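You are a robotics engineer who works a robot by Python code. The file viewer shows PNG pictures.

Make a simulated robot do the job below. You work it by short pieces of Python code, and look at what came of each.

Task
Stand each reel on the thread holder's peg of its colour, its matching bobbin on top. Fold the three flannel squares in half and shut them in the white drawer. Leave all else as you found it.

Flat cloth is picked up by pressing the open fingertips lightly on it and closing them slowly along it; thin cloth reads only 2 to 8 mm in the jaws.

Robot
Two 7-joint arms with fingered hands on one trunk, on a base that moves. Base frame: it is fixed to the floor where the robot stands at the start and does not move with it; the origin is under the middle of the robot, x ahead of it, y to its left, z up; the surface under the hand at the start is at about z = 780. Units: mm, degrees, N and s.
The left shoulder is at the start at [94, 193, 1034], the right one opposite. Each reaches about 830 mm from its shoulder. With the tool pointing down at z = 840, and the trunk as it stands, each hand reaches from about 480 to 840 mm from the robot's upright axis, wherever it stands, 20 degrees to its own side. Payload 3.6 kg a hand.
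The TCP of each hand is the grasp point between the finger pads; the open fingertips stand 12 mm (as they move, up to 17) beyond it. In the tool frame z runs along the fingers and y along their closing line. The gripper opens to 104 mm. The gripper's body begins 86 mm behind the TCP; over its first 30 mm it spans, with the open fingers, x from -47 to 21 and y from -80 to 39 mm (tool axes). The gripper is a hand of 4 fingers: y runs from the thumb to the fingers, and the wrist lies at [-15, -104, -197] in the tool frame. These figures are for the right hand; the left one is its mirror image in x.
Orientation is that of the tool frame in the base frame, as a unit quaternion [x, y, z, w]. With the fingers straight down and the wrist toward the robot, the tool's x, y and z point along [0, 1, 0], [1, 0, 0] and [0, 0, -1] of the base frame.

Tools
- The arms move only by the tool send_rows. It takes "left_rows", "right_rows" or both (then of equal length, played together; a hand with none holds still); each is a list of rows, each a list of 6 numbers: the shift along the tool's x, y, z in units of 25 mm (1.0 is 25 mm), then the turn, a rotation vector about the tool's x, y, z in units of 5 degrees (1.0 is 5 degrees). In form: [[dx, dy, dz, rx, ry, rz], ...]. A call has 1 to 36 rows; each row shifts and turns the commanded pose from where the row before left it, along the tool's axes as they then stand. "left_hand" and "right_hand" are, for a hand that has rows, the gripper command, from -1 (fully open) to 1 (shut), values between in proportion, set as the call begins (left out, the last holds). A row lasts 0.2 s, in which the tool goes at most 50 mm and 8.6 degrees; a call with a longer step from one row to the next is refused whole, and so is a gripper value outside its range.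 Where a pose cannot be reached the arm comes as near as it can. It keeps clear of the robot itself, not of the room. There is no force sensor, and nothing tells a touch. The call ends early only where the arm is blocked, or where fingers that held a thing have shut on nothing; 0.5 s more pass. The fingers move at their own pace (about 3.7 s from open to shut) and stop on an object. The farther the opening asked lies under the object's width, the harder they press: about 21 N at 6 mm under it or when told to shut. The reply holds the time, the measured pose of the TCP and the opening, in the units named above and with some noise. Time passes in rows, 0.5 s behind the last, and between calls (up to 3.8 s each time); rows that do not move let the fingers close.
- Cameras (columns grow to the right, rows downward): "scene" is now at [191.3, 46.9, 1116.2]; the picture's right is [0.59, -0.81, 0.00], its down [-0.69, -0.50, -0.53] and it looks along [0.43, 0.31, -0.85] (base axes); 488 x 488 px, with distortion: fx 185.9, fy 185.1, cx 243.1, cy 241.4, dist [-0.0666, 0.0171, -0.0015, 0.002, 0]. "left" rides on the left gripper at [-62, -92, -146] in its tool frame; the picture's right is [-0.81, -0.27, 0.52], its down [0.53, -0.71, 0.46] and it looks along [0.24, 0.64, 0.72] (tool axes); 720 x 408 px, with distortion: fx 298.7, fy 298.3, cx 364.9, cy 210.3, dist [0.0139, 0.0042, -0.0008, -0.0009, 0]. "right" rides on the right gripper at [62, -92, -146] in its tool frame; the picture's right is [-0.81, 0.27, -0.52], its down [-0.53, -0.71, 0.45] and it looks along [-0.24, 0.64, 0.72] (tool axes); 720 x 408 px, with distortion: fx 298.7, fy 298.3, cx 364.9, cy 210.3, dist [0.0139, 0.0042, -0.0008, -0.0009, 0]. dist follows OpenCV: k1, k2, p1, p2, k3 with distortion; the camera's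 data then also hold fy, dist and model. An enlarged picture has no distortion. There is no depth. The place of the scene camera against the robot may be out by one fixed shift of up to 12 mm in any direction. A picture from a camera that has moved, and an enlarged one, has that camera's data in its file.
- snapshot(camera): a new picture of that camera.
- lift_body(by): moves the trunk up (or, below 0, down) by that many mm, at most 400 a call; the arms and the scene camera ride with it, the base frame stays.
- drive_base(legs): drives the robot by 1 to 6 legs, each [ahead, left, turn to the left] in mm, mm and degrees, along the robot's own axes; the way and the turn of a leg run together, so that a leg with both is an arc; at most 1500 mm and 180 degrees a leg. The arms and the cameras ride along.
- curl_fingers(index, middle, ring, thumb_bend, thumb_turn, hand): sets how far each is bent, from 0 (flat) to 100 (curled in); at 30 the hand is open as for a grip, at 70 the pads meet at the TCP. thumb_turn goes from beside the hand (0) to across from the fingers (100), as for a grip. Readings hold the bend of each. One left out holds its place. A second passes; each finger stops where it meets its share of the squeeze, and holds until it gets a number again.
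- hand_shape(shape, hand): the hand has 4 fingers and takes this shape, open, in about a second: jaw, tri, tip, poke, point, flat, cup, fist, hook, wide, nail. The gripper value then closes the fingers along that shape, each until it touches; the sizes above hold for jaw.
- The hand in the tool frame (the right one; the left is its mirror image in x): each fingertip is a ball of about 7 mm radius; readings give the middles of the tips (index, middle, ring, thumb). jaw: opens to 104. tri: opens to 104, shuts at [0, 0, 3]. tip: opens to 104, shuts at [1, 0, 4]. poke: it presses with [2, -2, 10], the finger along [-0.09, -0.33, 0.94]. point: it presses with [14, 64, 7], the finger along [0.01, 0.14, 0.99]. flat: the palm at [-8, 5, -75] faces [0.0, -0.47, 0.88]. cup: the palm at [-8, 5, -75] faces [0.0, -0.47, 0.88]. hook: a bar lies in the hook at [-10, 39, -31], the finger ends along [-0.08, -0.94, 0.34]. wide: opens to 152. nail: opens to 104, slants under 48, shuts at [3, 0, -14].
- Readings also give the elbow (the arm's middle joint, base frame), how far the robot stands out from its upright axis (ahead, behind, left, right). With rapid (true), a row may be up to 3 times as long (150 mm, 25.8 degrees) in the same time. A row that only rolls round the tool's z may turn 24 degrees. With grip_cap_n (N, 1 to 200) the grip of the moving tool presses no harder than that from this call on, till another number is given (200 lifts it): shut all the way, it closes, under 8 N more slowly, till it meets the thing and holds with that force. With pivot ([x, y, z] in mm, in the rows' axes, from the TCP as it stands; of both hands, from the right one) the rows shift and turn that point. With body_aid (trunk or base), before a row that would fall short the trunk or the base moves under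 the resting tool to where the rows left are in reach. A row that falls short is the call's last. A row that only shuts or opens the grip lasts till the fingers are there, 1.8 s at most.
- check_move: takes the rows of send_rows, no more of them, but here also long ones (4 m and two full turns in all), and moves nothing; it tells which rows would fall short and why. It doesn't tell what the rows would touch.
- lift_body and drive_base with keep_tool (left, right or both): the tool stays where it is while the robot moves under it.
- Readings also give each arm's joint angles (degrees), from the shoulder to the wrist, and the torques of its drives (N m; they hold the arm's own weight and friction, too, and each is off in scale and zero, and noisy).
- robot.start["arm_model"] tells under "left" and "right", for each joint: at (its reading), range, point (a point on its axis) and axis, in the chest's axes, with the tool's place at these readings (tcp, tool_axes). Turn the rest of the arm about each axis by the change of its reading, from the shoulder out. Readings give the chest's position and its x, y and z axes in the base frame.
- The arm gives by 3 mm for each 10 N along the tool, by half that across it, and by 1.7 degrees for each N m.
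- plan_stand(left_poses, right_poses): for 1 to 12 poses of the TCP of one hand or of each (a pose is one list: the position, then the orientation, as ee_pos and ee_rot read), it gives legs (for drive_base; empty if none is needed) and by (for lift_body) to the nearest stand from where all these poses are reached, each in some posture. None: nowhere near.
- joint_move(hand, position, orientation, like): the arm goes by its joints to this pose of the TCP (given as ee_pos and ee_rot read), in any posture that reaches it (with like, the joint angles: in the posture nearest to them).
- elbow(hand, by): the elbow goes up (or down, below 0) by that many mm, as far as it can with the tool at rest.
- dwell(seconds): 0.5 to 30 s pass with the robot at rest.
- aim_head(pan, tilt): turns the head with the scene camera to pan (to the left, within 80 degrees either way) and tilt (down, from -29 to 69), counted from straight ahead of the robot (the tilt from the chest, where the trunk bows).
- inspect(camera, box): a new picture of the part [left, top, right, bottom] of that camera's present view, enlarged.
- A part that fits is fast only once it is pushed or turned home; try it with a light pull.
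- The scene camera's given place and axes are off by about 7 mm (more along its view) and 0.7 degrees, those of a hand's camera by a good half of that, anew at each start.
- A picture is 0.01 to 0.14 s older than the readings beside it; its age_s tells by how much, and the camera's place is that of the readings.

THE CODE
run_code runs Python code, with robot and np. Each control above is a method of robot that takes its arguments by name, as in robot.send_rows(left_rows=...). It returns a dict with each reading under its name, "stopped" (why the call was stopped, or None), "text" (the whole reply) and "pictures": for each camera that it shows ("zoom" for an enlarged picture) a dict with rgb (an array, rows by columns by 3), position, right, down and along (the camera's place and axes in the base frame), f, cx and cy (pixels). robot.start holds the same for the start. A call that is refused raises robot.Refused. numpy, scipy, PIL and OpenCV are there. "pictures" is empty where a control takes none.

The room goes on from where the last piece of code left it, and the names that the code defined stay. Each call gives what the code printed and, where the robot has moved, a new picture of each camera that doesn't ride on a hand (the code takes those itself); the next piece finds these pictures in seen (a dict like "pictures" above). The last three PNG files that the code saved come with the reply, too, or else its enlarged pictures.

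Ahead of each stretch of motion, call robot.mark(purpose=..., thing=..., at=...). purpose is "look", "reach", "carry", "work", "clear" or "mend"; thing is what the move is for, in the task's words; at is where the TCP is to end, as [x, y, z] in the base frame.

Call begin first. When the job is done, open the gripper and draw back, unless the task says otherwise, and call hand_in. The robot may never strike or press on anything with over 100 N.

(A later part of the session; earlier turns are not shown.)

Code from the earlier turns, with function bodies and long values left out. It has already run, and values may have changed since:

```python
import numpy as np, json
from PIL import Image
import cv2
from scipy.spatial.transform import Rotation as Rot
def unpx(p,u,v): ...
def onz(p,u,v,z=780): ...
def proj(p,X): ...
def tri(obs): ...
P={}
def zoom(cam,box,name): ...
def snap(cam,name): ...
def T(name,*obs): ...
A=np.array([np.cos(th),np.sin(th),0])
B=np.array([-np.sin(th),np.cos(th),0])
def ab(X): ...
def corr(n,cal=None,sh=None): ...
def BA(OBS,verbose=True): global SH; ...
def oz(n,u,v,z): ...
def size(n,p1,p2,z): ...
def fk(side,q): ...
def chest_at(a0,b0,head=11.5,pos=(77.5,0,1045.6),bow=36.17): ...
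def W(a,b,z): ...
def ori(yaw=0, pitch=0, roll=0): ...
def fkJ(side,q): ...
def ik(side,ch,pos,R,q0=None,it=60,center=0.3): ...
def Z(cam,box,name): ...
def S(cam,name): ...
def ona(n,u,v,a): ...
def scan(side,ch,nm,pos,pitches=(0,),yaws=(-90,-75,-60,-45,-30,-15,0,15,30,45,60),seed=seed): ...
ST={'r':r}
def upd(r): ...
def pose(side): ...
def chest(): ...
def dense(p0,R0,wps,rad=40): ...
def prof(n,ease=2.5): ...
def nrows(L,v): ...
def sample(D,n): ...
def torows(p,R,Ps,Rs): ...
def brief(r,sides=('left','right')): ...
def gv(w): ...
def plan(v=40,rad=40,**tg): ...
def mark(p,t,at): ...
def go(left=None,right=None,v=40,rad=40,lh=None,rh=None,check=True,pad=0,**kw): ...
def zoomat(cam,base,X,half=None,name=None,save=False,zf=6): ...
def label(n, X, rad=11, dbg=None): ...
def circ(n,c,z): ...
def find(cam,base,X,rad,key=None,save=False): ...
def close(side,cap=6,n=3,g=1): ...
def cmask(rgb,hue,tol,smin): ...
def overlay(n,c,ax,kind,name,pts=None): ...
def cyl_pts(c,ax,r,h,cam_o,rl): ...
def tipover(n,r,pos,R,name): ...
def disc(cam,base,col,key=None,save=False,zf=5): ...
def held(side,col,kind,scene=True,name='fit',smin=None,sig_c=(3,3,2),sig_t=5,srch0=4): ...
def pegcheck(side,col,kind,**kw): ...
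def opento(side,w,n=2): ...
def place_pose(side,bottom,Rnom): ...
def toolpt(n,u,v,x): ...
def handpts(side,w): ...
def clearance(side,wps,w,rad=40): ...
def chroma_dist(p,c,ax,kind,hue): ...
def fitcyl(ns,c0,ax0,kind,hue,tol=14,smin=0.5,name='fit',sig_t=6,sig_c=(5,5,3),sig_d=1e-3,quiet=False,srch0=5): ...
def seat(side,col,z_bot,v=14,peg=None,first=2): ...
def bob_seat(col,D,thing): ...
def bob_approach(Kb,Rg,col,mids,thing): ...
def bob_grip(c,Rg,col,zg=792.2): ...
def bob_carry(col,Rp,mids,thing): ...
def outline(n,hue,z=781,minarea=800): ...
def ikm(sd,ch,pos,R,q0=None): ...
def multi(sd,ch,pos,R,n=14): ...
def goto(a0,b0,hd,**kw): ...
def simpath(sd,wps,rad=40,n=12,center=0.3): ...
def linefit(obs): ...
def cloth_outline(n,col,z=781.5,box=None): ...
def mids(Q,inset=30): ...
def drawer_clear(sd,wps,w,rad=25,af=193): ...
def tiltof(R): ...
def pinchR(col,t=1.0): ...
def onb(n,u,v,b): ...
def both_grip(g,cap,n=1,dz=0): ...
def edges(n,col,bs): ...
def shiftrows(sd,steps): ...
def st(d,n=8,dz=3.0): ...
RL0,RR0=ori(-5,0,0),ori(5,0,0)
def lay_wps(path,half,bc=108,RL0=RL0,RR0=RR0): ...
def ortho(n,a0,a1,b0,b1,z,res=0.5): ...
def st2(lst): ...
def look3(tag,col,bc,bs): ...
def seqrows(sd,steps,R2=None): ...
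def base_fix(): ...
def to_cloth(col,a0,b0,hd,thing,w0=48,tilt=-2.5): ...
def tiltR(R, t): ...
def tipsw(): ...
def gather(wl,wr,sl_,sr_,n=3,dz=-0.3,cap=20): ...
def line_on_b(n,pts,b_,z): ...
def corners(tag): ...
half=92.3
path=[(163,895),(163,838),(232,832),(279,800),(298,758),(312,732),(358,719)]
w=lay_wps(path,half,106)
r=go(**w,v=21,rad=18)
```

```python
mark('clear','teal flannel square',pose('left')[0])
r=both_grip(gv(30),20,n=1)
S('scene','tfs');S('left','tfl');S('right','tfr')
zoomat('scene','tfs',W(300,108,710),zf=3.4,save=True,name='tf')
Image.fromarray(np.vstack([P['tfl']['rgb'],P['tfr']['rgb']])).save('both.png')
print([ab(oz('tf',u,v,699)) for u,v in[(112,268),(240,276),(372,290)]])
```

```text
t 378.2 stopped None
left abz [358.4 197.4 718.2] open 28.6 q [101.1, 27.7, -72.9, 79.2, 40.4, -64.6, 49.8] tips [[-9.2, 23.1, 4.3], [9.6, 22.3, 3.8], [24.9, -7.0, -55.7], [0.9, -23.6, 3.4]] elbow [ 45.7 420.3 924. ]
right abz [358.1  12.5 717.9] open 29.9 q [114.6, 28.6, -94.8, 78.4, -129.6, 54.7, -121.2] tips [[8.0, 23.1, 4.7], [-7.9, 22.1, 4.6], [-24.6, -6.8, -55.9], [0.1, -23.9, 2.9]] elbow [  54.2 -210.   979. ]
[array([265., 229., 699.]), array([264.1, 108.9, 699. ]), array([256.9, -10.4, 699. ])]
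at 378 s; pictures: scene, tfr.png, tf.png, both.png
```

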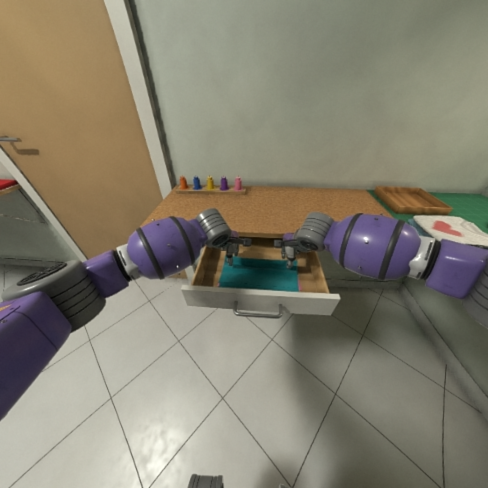

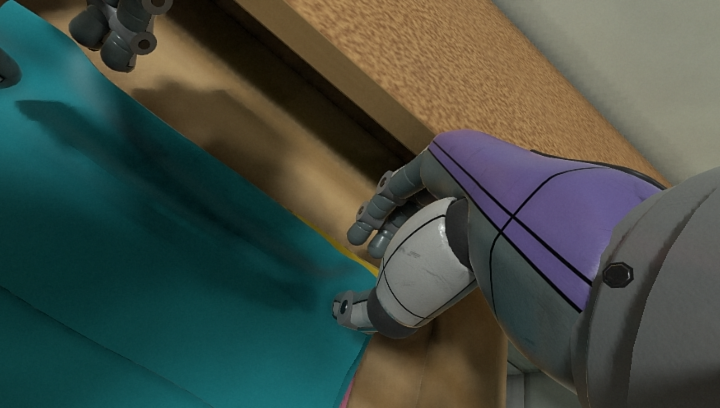

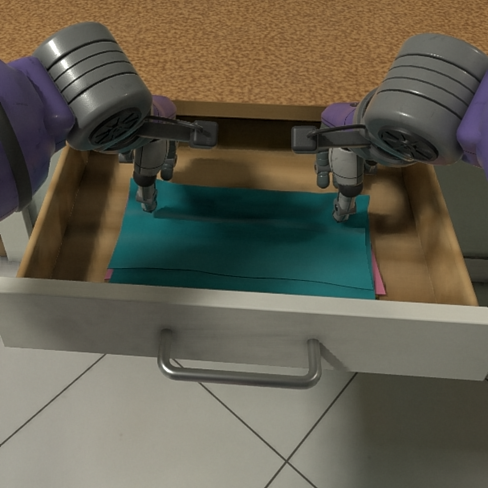

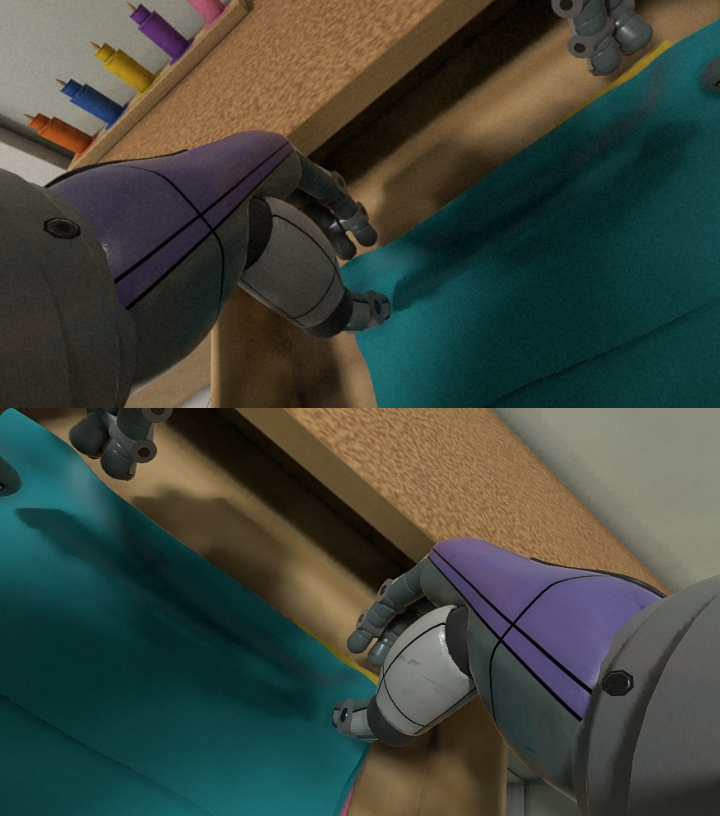

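```python
# handle position from the present picture
print('bar',[ab(oz('tf',u,v,714.5)) for u,v in[(190,375),(240,379),(295,382)]])
Rh=ori(0,0,-42);HBc=W(155.5,107,714.5)
pre_=HBc-Rh[:,2]*16+np.array([0,0,26])
wl=[(W(338,197,795),RL0),(W(200,130,815),ori(0,0,-30)),(pre_,Rh)]
wr=[(W(338,12,795),RR0),(W(235,-125,895),ori(5,0,-5))]
drawer_clear('left',wl+[(HBc,Rh)],30,25,af=192.5);drawer_clear('right',wr,45,25,af=192.5)
print(robot.check_move(**plan(40,25,left=wl+[(HBc,Rh)],right=wr))['text'][:600])
print(robot.check_move(**plan(45,10,left=wl+[(HBc,Rh),(HBc+A*238,Rh)]))['text'][:600])
```

```text
bar [array([155.7, 147. , 714.5]), array([155.2, 108.2, 714.5]), array([155.8,  65.9, 714.5])]
left clear of front/bar/table/sides [10.1  5.  10.1 50.4]
right clear of front/bar/table/sides [ 87.7 145.1   8.   44.5]
every row is in reach
left fingertips at the last pose, as now bent (base frame): [[151.0, 130.0, 727.0], [148.0, 148.0, 727.0], [84.0, 151.0, 752.0], [116.0, 133.0, 697.0]]
right fingertips at the last pose, as now bent (base frame): [[276.0, -62.0, 893.0], [279.0, -77.0, 892.0], [251.0, -103.0, 950.0], [233.0, -83.0, 889.0]]
every row is in reach
left fingertips at the last pose, as now bent (base frame): [[385.0, 178.0, 727.0], [381.0, 196.0, 727.0], [318.0, 199.0, 752.0], [349.0, 180.0, 697.0]]
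at 378 s; pictures: scene
```

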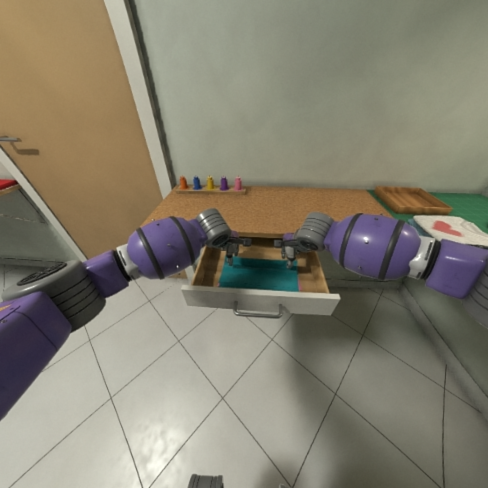

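```python
wl=[(W(325,197,790),RL0),(W(200,130,818),ori(0,0,-30)),(pre_,Rh)]
wr=[(W(325,12,790),RR0),(W(235,-125,895),ori(5,0,-5))]
mark('reach','white drawer',HBc)
r=go(left=wl,right=wr,v=28,rad=25,rh=-1)
S('scene','tgs');S('left','tgl');S('right','tgr')
zoomat('right','tgr',W(305,105,698),zf=2.0,save=True,name='g1')
zoomat('scene','tgs',W(260,108,720),zf=3.0,save=True,name='g2')
zoomat('left','tgl',HBc,zf=2.0,save=True,name='g3')
```

```text
t 381.5 stopped None
left abz [144.7 106.8 753.3] open 28.6 q [81.9, 25.1, -98.1, 127.9, -37.6, -105.0, 88.3] tips [[-9.2, 23.1, 4.3], [9.6, 22.3, 3.8], [24.9, -7.0, -55.7], [0.9, -23.6, 3.4]] elbow [-12.2 406.7 829. ]
right abz [ 235.2 -124.7  894.6] open 97.6 q [130.1, 67.0, -86.1, 120.0, -116.9, 68.2, -127.4] tips [[8.0, 59.3, 3.2], [-9.2, 58.7, 5.5], [-24.6, -6.8, -55.9], [-0.2, -58.7, 0.5]] elbow [ -80.4 -360.2 1050. ]
at 383 s; pictures: scene, g1.png, g2.png, g3.png
```

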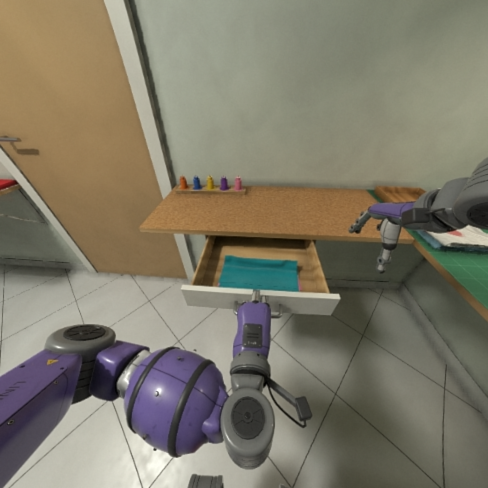

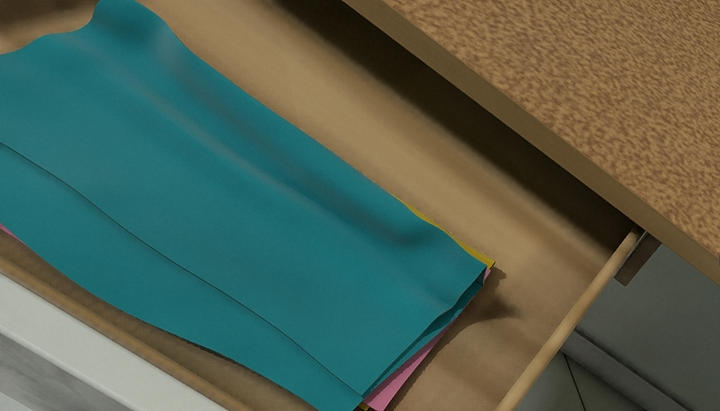

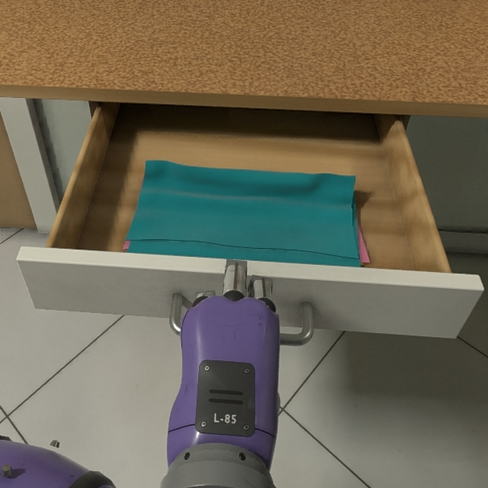

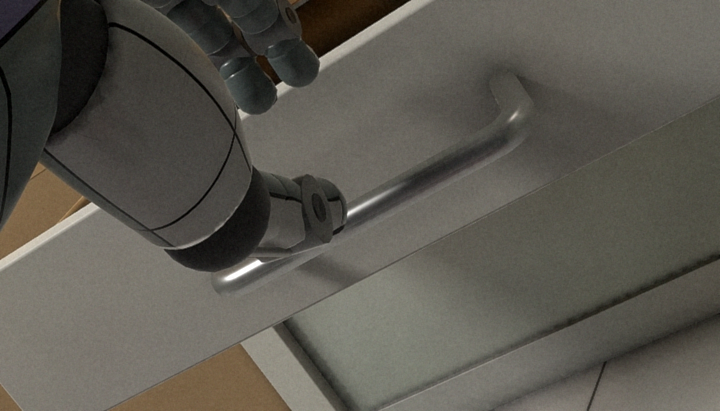

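```python
Image.fromarray(cv2.resize(P['tgr']['rgb'],None,fx=1.6,fy=1.6,interpolation=cv2.INTER_CUBIC)).save('both.png')
zoomat('right','tgr',W(255,205,698),zf=4.5,save=True,name='g4')
zoomat('right','tgr',W(260,10,698),zf=4,save=True,name='g5')
print('top edge',[ab(oz('g1',u,v,698))[:2] for u,v in[(2,143),(80,190),(150,252),(260,318),(362,396)]])
print('bottom edge',[ab(oz('g1',u,v,696))[:2] for u,v in[(2,226),(80,288),(190,342),(290,394)]])
print('fold',[ab(oz('g1',u,v,703))[:2] for u,v in[(140,3),(250,90),(370,180),(484,264)]])
X,e_=tri([(corr('g1'),484,264),(corr('g2'),355,177)]);print(ab(X),e_)
X,e_=tri([(corr('g1'),362,396),(corr('g2'),359,258)]);print(ab(X),e_)
```

```text
top edge [array([272. , 182.1]), array([273. , 145.9]), array([265.7, 103.4]), array([267.,  47.]), array([261. , -15.1])]
bottom edge [array([241.7, 147.5]), array([236.5, 106.4]), array([241. ,  58.6]), array([244.4,  10.3])]
fold [array([381.1, 227.6]), array([375.2, 153.5]), array([371.5,  70.6]), array([368.6, -13. ])]
[352.8 -17.1 722.8] [1.2, 1.2]
[263.5 -14.  691.5] [0.1, 0.1]
at 385 s; pictures: both.png, g4.png, g5.png
```

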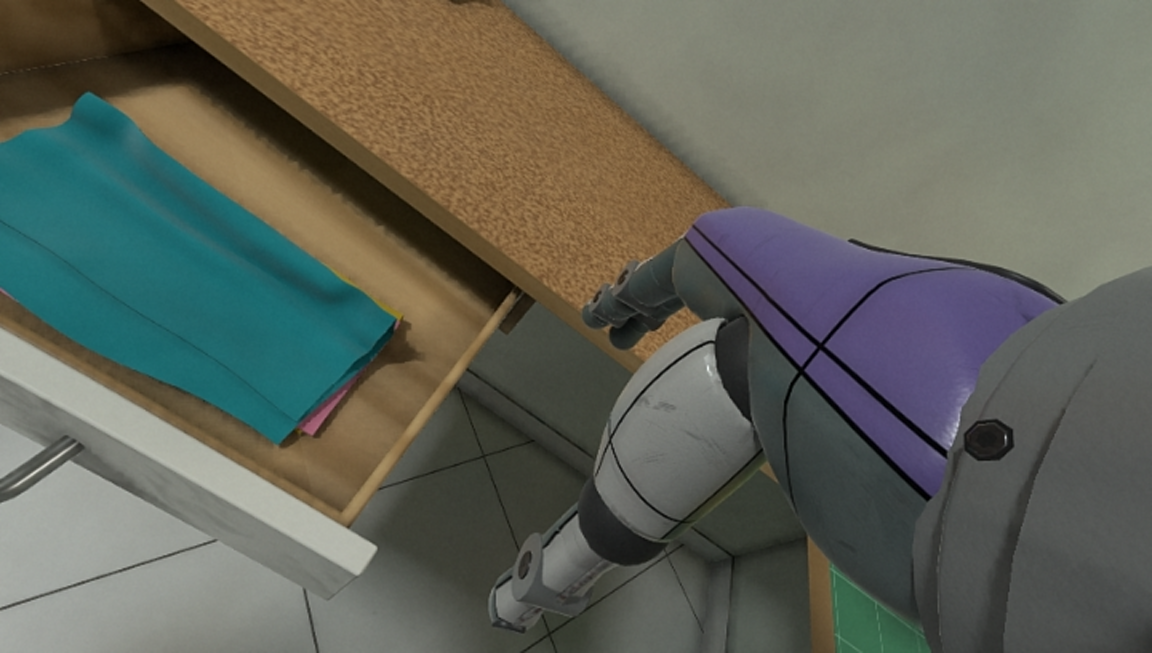

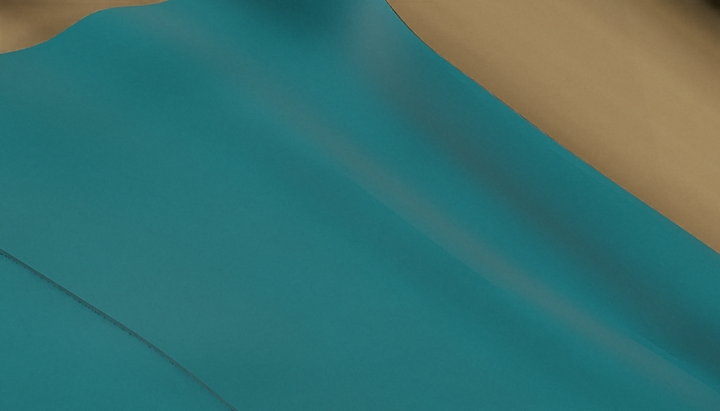

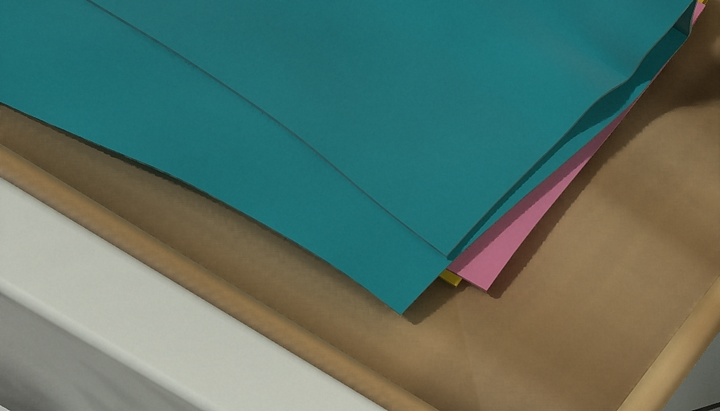

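```python
r=go(left=[(HBc,Rh)],v=10)
S('left','thl');zoomat('left','thl',HBc,zf=2.5,save=True,name='h1')
r=close('left',15,1)
S('left','thl2');zoomat('left','thl2',HBc,zf=2.5,save=True,name='h2')
```

```text
t 389.1 stopped None
left abz [154.7 107.1 714.2] open 28.6 q [76.1, 25.8, -95.9, 120.6, -41.5, -97.7, 90.9] tips [[-9.2, 23.1, 4.3], [9.6, 22.3, 3.8], [24.9, -7.0, -55.7], [0.9, -23.6, 3.4]] elbow [-33.9 410.  812. ]
t 391.4 stopped None
left abz [155.8 107.  713.8] open 4.3 q [76.2, 25.8, -95.8, 120.5, -41.4, -97.5, 90.9] tips [[-8.4, 10.2, 3.7], [8.9, 11.0, 4.0], [24.8, -7.4, -59.7], [-0.3, -8.8, 3.8]] elbow [-33.9 410.  812. ]
at 392 s; pictures: scene, h1.png, thl2.png, h2.png
```

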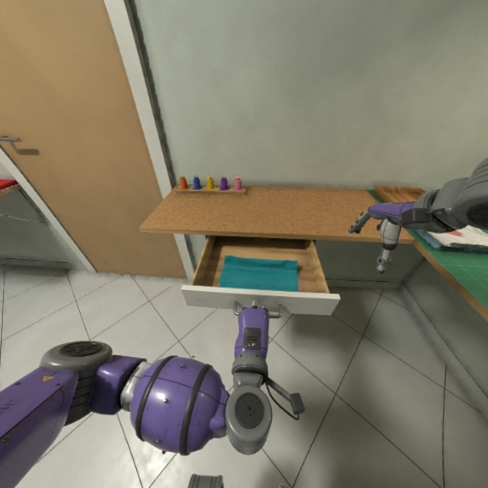

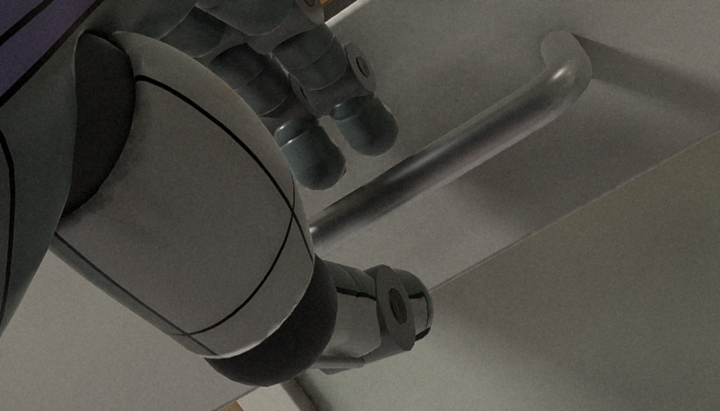

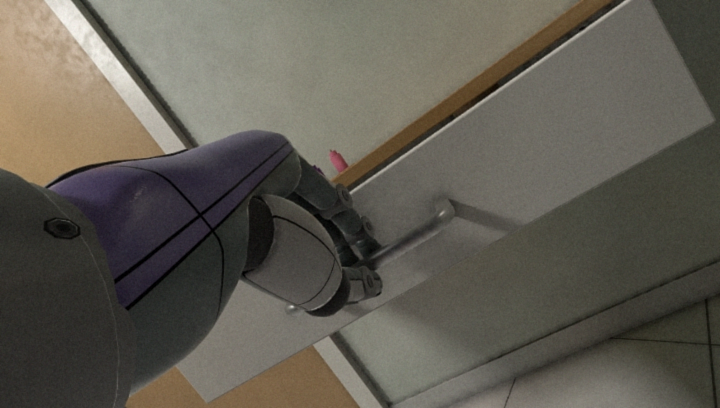

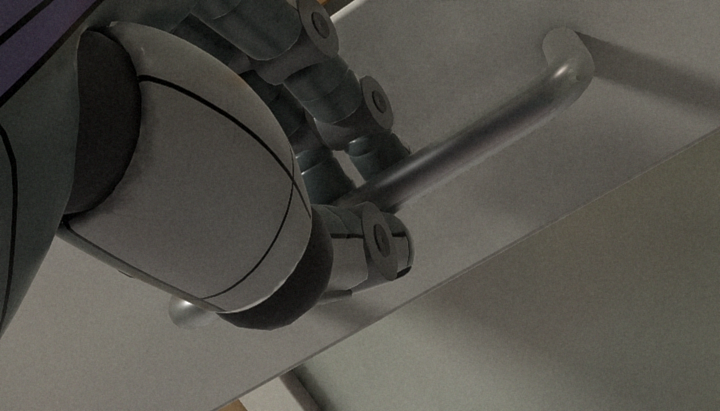

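```python
dA=A-0.0065*B
p,R=pose('left');mark('work','white drawer',p+dA*236)
r=go(left=[(p+dA*228,R)],v=17)
S('scene','tis');S('left','til');S('right','tir')
zoomat('scene','tis',W(420,108,730),zf=3.6,save=True,name='i1')
zoomat('right','tir',W(428,-90,745),zf=4,save=True,name='i2')
zoomat('left','til',W(428,-40,745),zf=2,save=True,name='i3')
print(ST['r']['left_joint torques'])
```

```text
t 395.7 stopped None
left abz [384.2 105.2 709.3] open 3.2 q [90.8, 16.5, -85.3, 78.2, -25.7, -62.8, 97.8] tips [[-9.1, 5.8, 3.2], [10.8, 4.7, 2.3], [25.2, -3.4, -65.9], [-0.4, -7.9, 2.2]] elbow [ 31.6 360.9 862. ]
[36.72, -0.65, 14.21, 5.49, -3.36, -1.09, 0.26]
at 397 s; pictures: scene, i1.png, i2.png, i3.png
```

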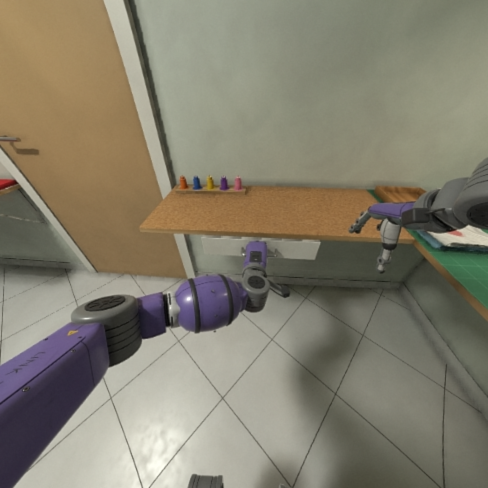

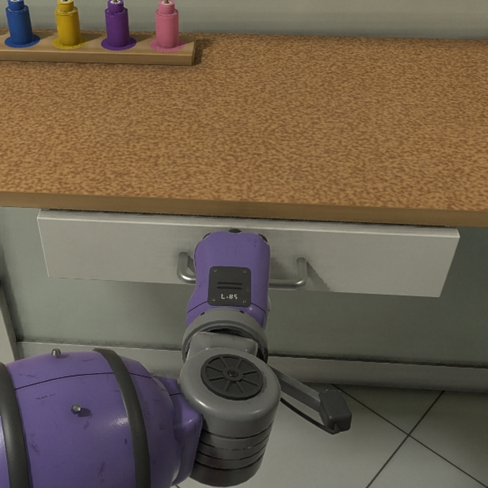

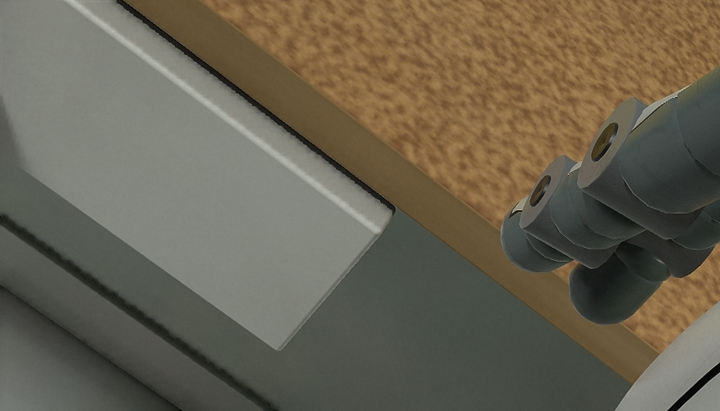

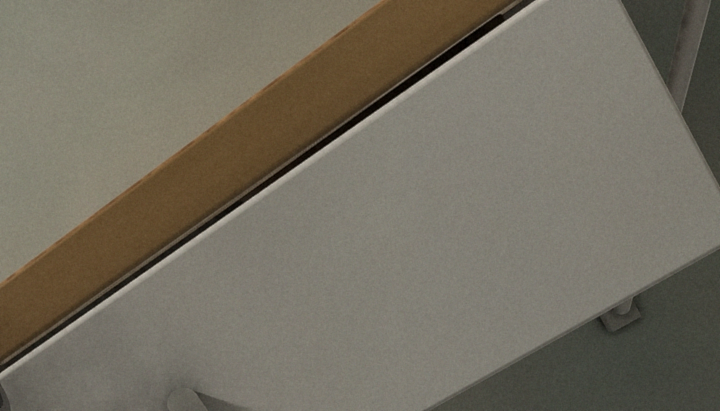

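```python
print('front top',ab(oz('i2',379,231,754)),ab(oz('i2',75,3,754)),ab(oz('i1',37,217,754)),ab(oz('i1',459,236,754)))
X,e_=tri([(corr('i2'),279,350),(corr('i1'),441,296)]);print('bottom corner',ab(X),e_)
print('bar',ab(oz('i1',285,284,714.5)),ab(oz('i1',190,279,714.5)))
print('table edge',ab(oz('i2',400,150,780)),ab(oz('i1',250,199,780)))
p,R=pose('left');print(np.degrees(Rot.from_matrix(Rh.T@R).as_rotvec()))
```

```text
front top [414.6 -99.  754. ] [415.3  20.  754. ] [417.5 315.1 754. ] [414.9 -98.7 754. ]
bottom corner [411.4 -99.3 676.1] [0.2, 0.2]
bar [378.4  65.6 714.5] [379.2 158.4 714.5]
table edge [423.5 -88.1 780. ] [426.6 103.1 780. ]
[ 0.2 -0.1  0. ]
at 397 s; pictures: none, as the robot has not moved
```

```python
stp=[dA*a_+np.array([0,0,z]) for a_,z in[(2,-2),(3,-1.5),(3,-0.5),(3,0),(2,0),(1.5,0)]]
r=upd(robot.send_rows(left_rows=seqrows('left',stp)));brief(r,['left']);print(ST['r']['left_joint torques'])
S('scene','tjs');S('left','tjl');S('right','tjr')
zoomat('scene','tjs',W(420,108,730),zf=3.6,save=True,name='j1')
zoomat('right','tjr',W(428,-90,745),zf=4,save=True,name='j2')
zoomat('left','tjl',W(428,-40,745),zf=2,save=True,name='j3')
```

```text
t 400.7 stopped None
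left abz [398.2 104.7 707.8] open 3.1 q [91.2, 14.9, -84.6, 73.8, -26.1, -60.0, 98.6] tips [[-9.4, 6.6, 3.2], [9.9, 6.5, 3.1], [25.2, -3.4, -65.9], [0.8, -5.6, 2.1]] elbow [ 33.9 352.3 863. ]
[33.33, -1.05, 11.64, 4.21, -2.49, -1.15, 0.27]
at 402 s; pictures: scene, j1.png, j2.png, j3.png
```

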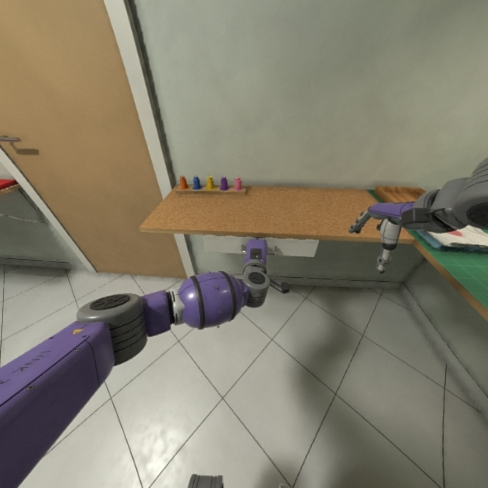

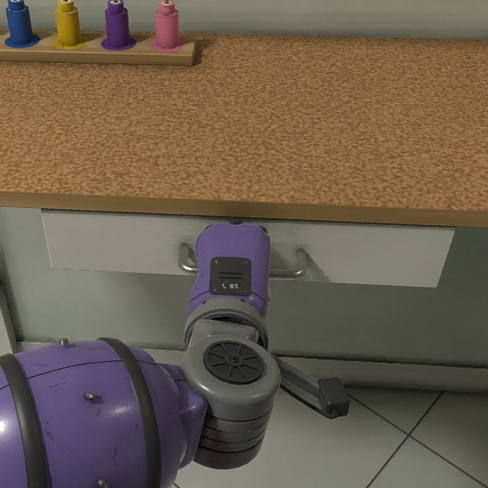

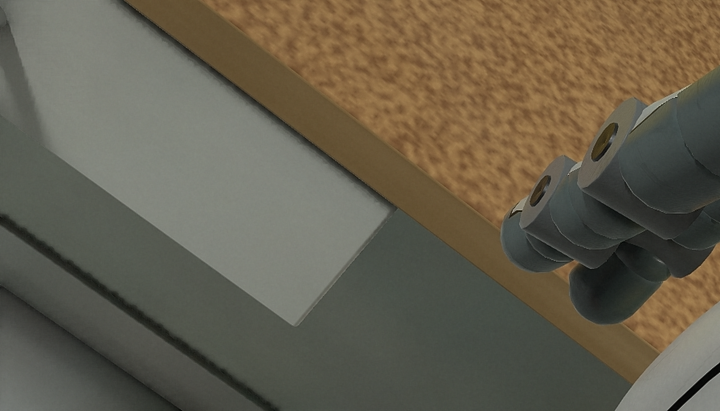

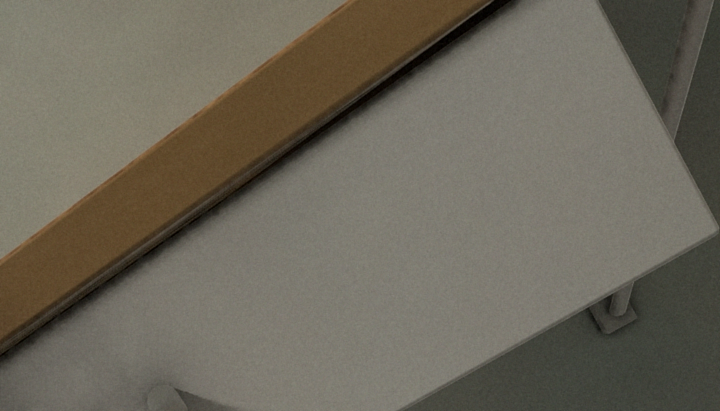

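```python
print('corner',ab(oz('j2',296,327,676.1)),'bar',ab(oz('j1',285,274,714.5)),ab(oz('j1',190,269,714.5)))
stp=[dA*1.3+np.array([0,0,-0.5]),dA*1.2+np.array([0,0,-0.5])]
r=upd(robot.send_rows(left_rows=seqrows('left',stp)));brief(r,['left']);print(ST['r']['left_joint torques'])
S('right','tkr');zoomat('right','tkr',W(428,-90,745),zf=4,save=True,name='k2')
def shift_of(a,b,box):
    g=lambda n:cv2.cvtColor(P[n]['rgb'],cv2.COLOR_RGB2GRAY).astype(np.float32)[box[1]:box[3],box[0]:box[2]]
    return cv2.phaseCorrelate(cv2.GaussianBlur(g(a),(0,0),1.2),cv2.GaussianBlur(g(b),(0,0),1.2),cv2.createHanningWindow((box[2]-box[0],box[3]-box[1]),cv2.CV_32F))
print(shift_of('j2','k2',(240,270,350,370)))
```

```text
corner [425.3 -99.8 676.1] bar [392.6  65.  714.5] [393.6 159.4 714.5]
t 404.9 stopped None
left abz [399.7 104.4 707.1] open 3.8 q [91.2, 14.6, -84.6, 73.0, -26.2, -59.5, 98.7] tips [[-6.8, 5.0, 3.0], [8.7, 4.3, 1.2], [25.2, -3.4, -65.9], [0.8, -5.6, 2.1]] elbow [ 33.5 350.4 863. ]
[34.95, -0.25, 12.1, 3.31, -2.7, -1.11, 0.23]
((0.11548566792255599, -0.18719304953162208), 1.0716925315856933)
at 405 s; pictures: scene, tkr.png, k2.png
```

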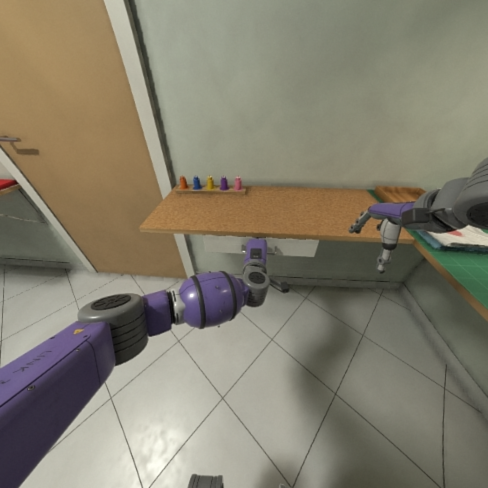

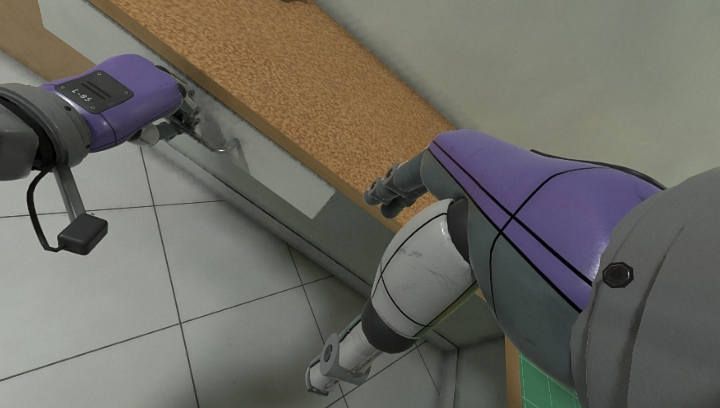

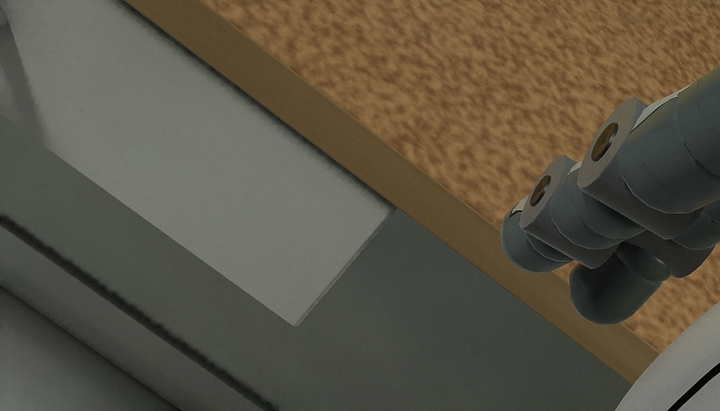

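```python
rest=W(235,300,895)
mark('clear','white drawer',rest)
rows=[[0,-1.5/25,-1.5/25,0,0,0],[0,-0.8/25,-1/25,0,0,0],[0,0,-1/25,0,0,0],[0,0,-3/25,0,0,0],[0,0,-7/25,0,0,0],[0,0,-11/25,0,0,0],[0,0,-13/25,0,0,0],[0,0,-13/25,0,0,0]]
r=upd(robot.send_rows(left_rows=rows,left_hand=gv(26),grip_cap_n=20));brief(r,['left'])
p,R=pose('left')
wl=[(p-R[:,2]*50-A*15,R),(rest,ori(-5,0,-12))]
drawer_clear('left',wl,50,30,af=428)
r=go(left=wl,v=30,rad=30,lh=-1,pad=1)
S('scene','tls');S('left','tll');S('right','tlr')
zoomat('scene','tls',W(420,108,730),zf=3.6,save=True,name='l1')
zoomat('scene','tls',W(760,350,820),zf=5,save=True,name='l2')
zoomat('right','tlr',W(428,-90,745),zf=4,save=False,name='l3');print(shift_of('k2','l3',(240,270,350,370)))
Image.fromarray(np.vstack([P['tll']['rgb'],P['tlr']['rgb']])).save('both.png')
```

```text
t 407.6 stopped None
left abz [364.6 105.6 745.3] open 24.5 q [92.1, 19.8, -84.1, 88.6, -22.3, -68.7, 92.8] tips [[-8.9, 20.1, 4.0], [8.9, 20.0, 4.1], [24.9, -7.7, -54.9], [0.2, -21.1, 3.2]] elbow [ 32.  378.2 871. ]
left clear of front/bar/table/sides [29.3 34.7 22.3 98.1]
t 410.5 stopped None
left abz [234.6 299.9 894.6] open 103.7 q [110.6, 63.2, -66.4, 127.6, 48.9, -75.6, 59.6] tips [[-9.2, 58.7, 2.5], [8.6, 59.1, 4.0], [24.9, -7.7, -54.9], [-0.5, -60.2, 2.6]] elbow [ -57.2  566.8 1006. ]
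((0.05832635383666229, 0.30537801156059174), 1.1011614535649616)
at 412 s; pictures: scene, l1.png, l2.png, both.png
```

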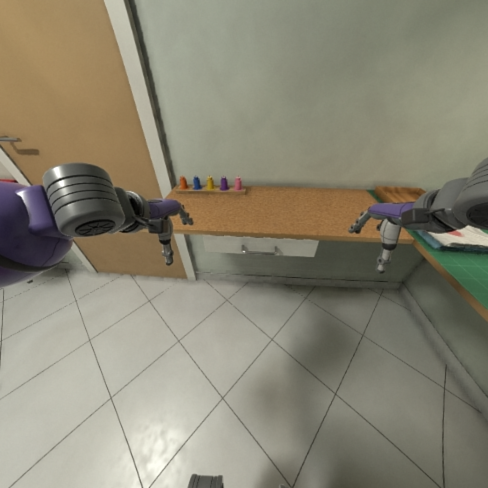

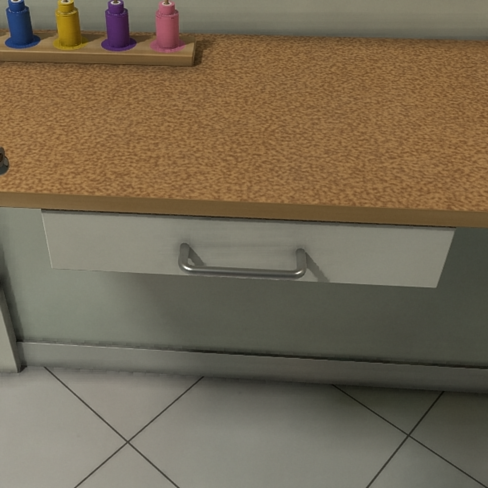

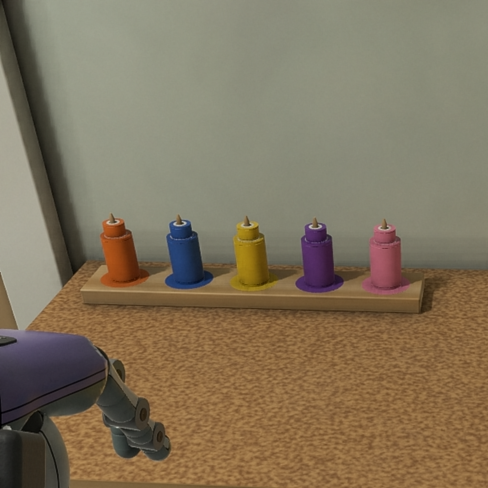

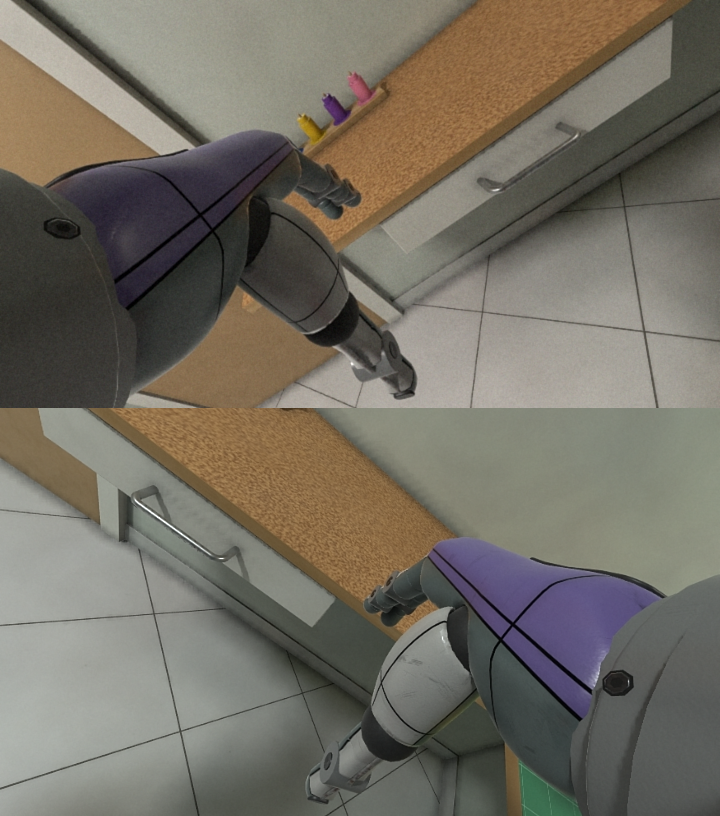

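Request:
hand_in()

```text
Handed in.
```

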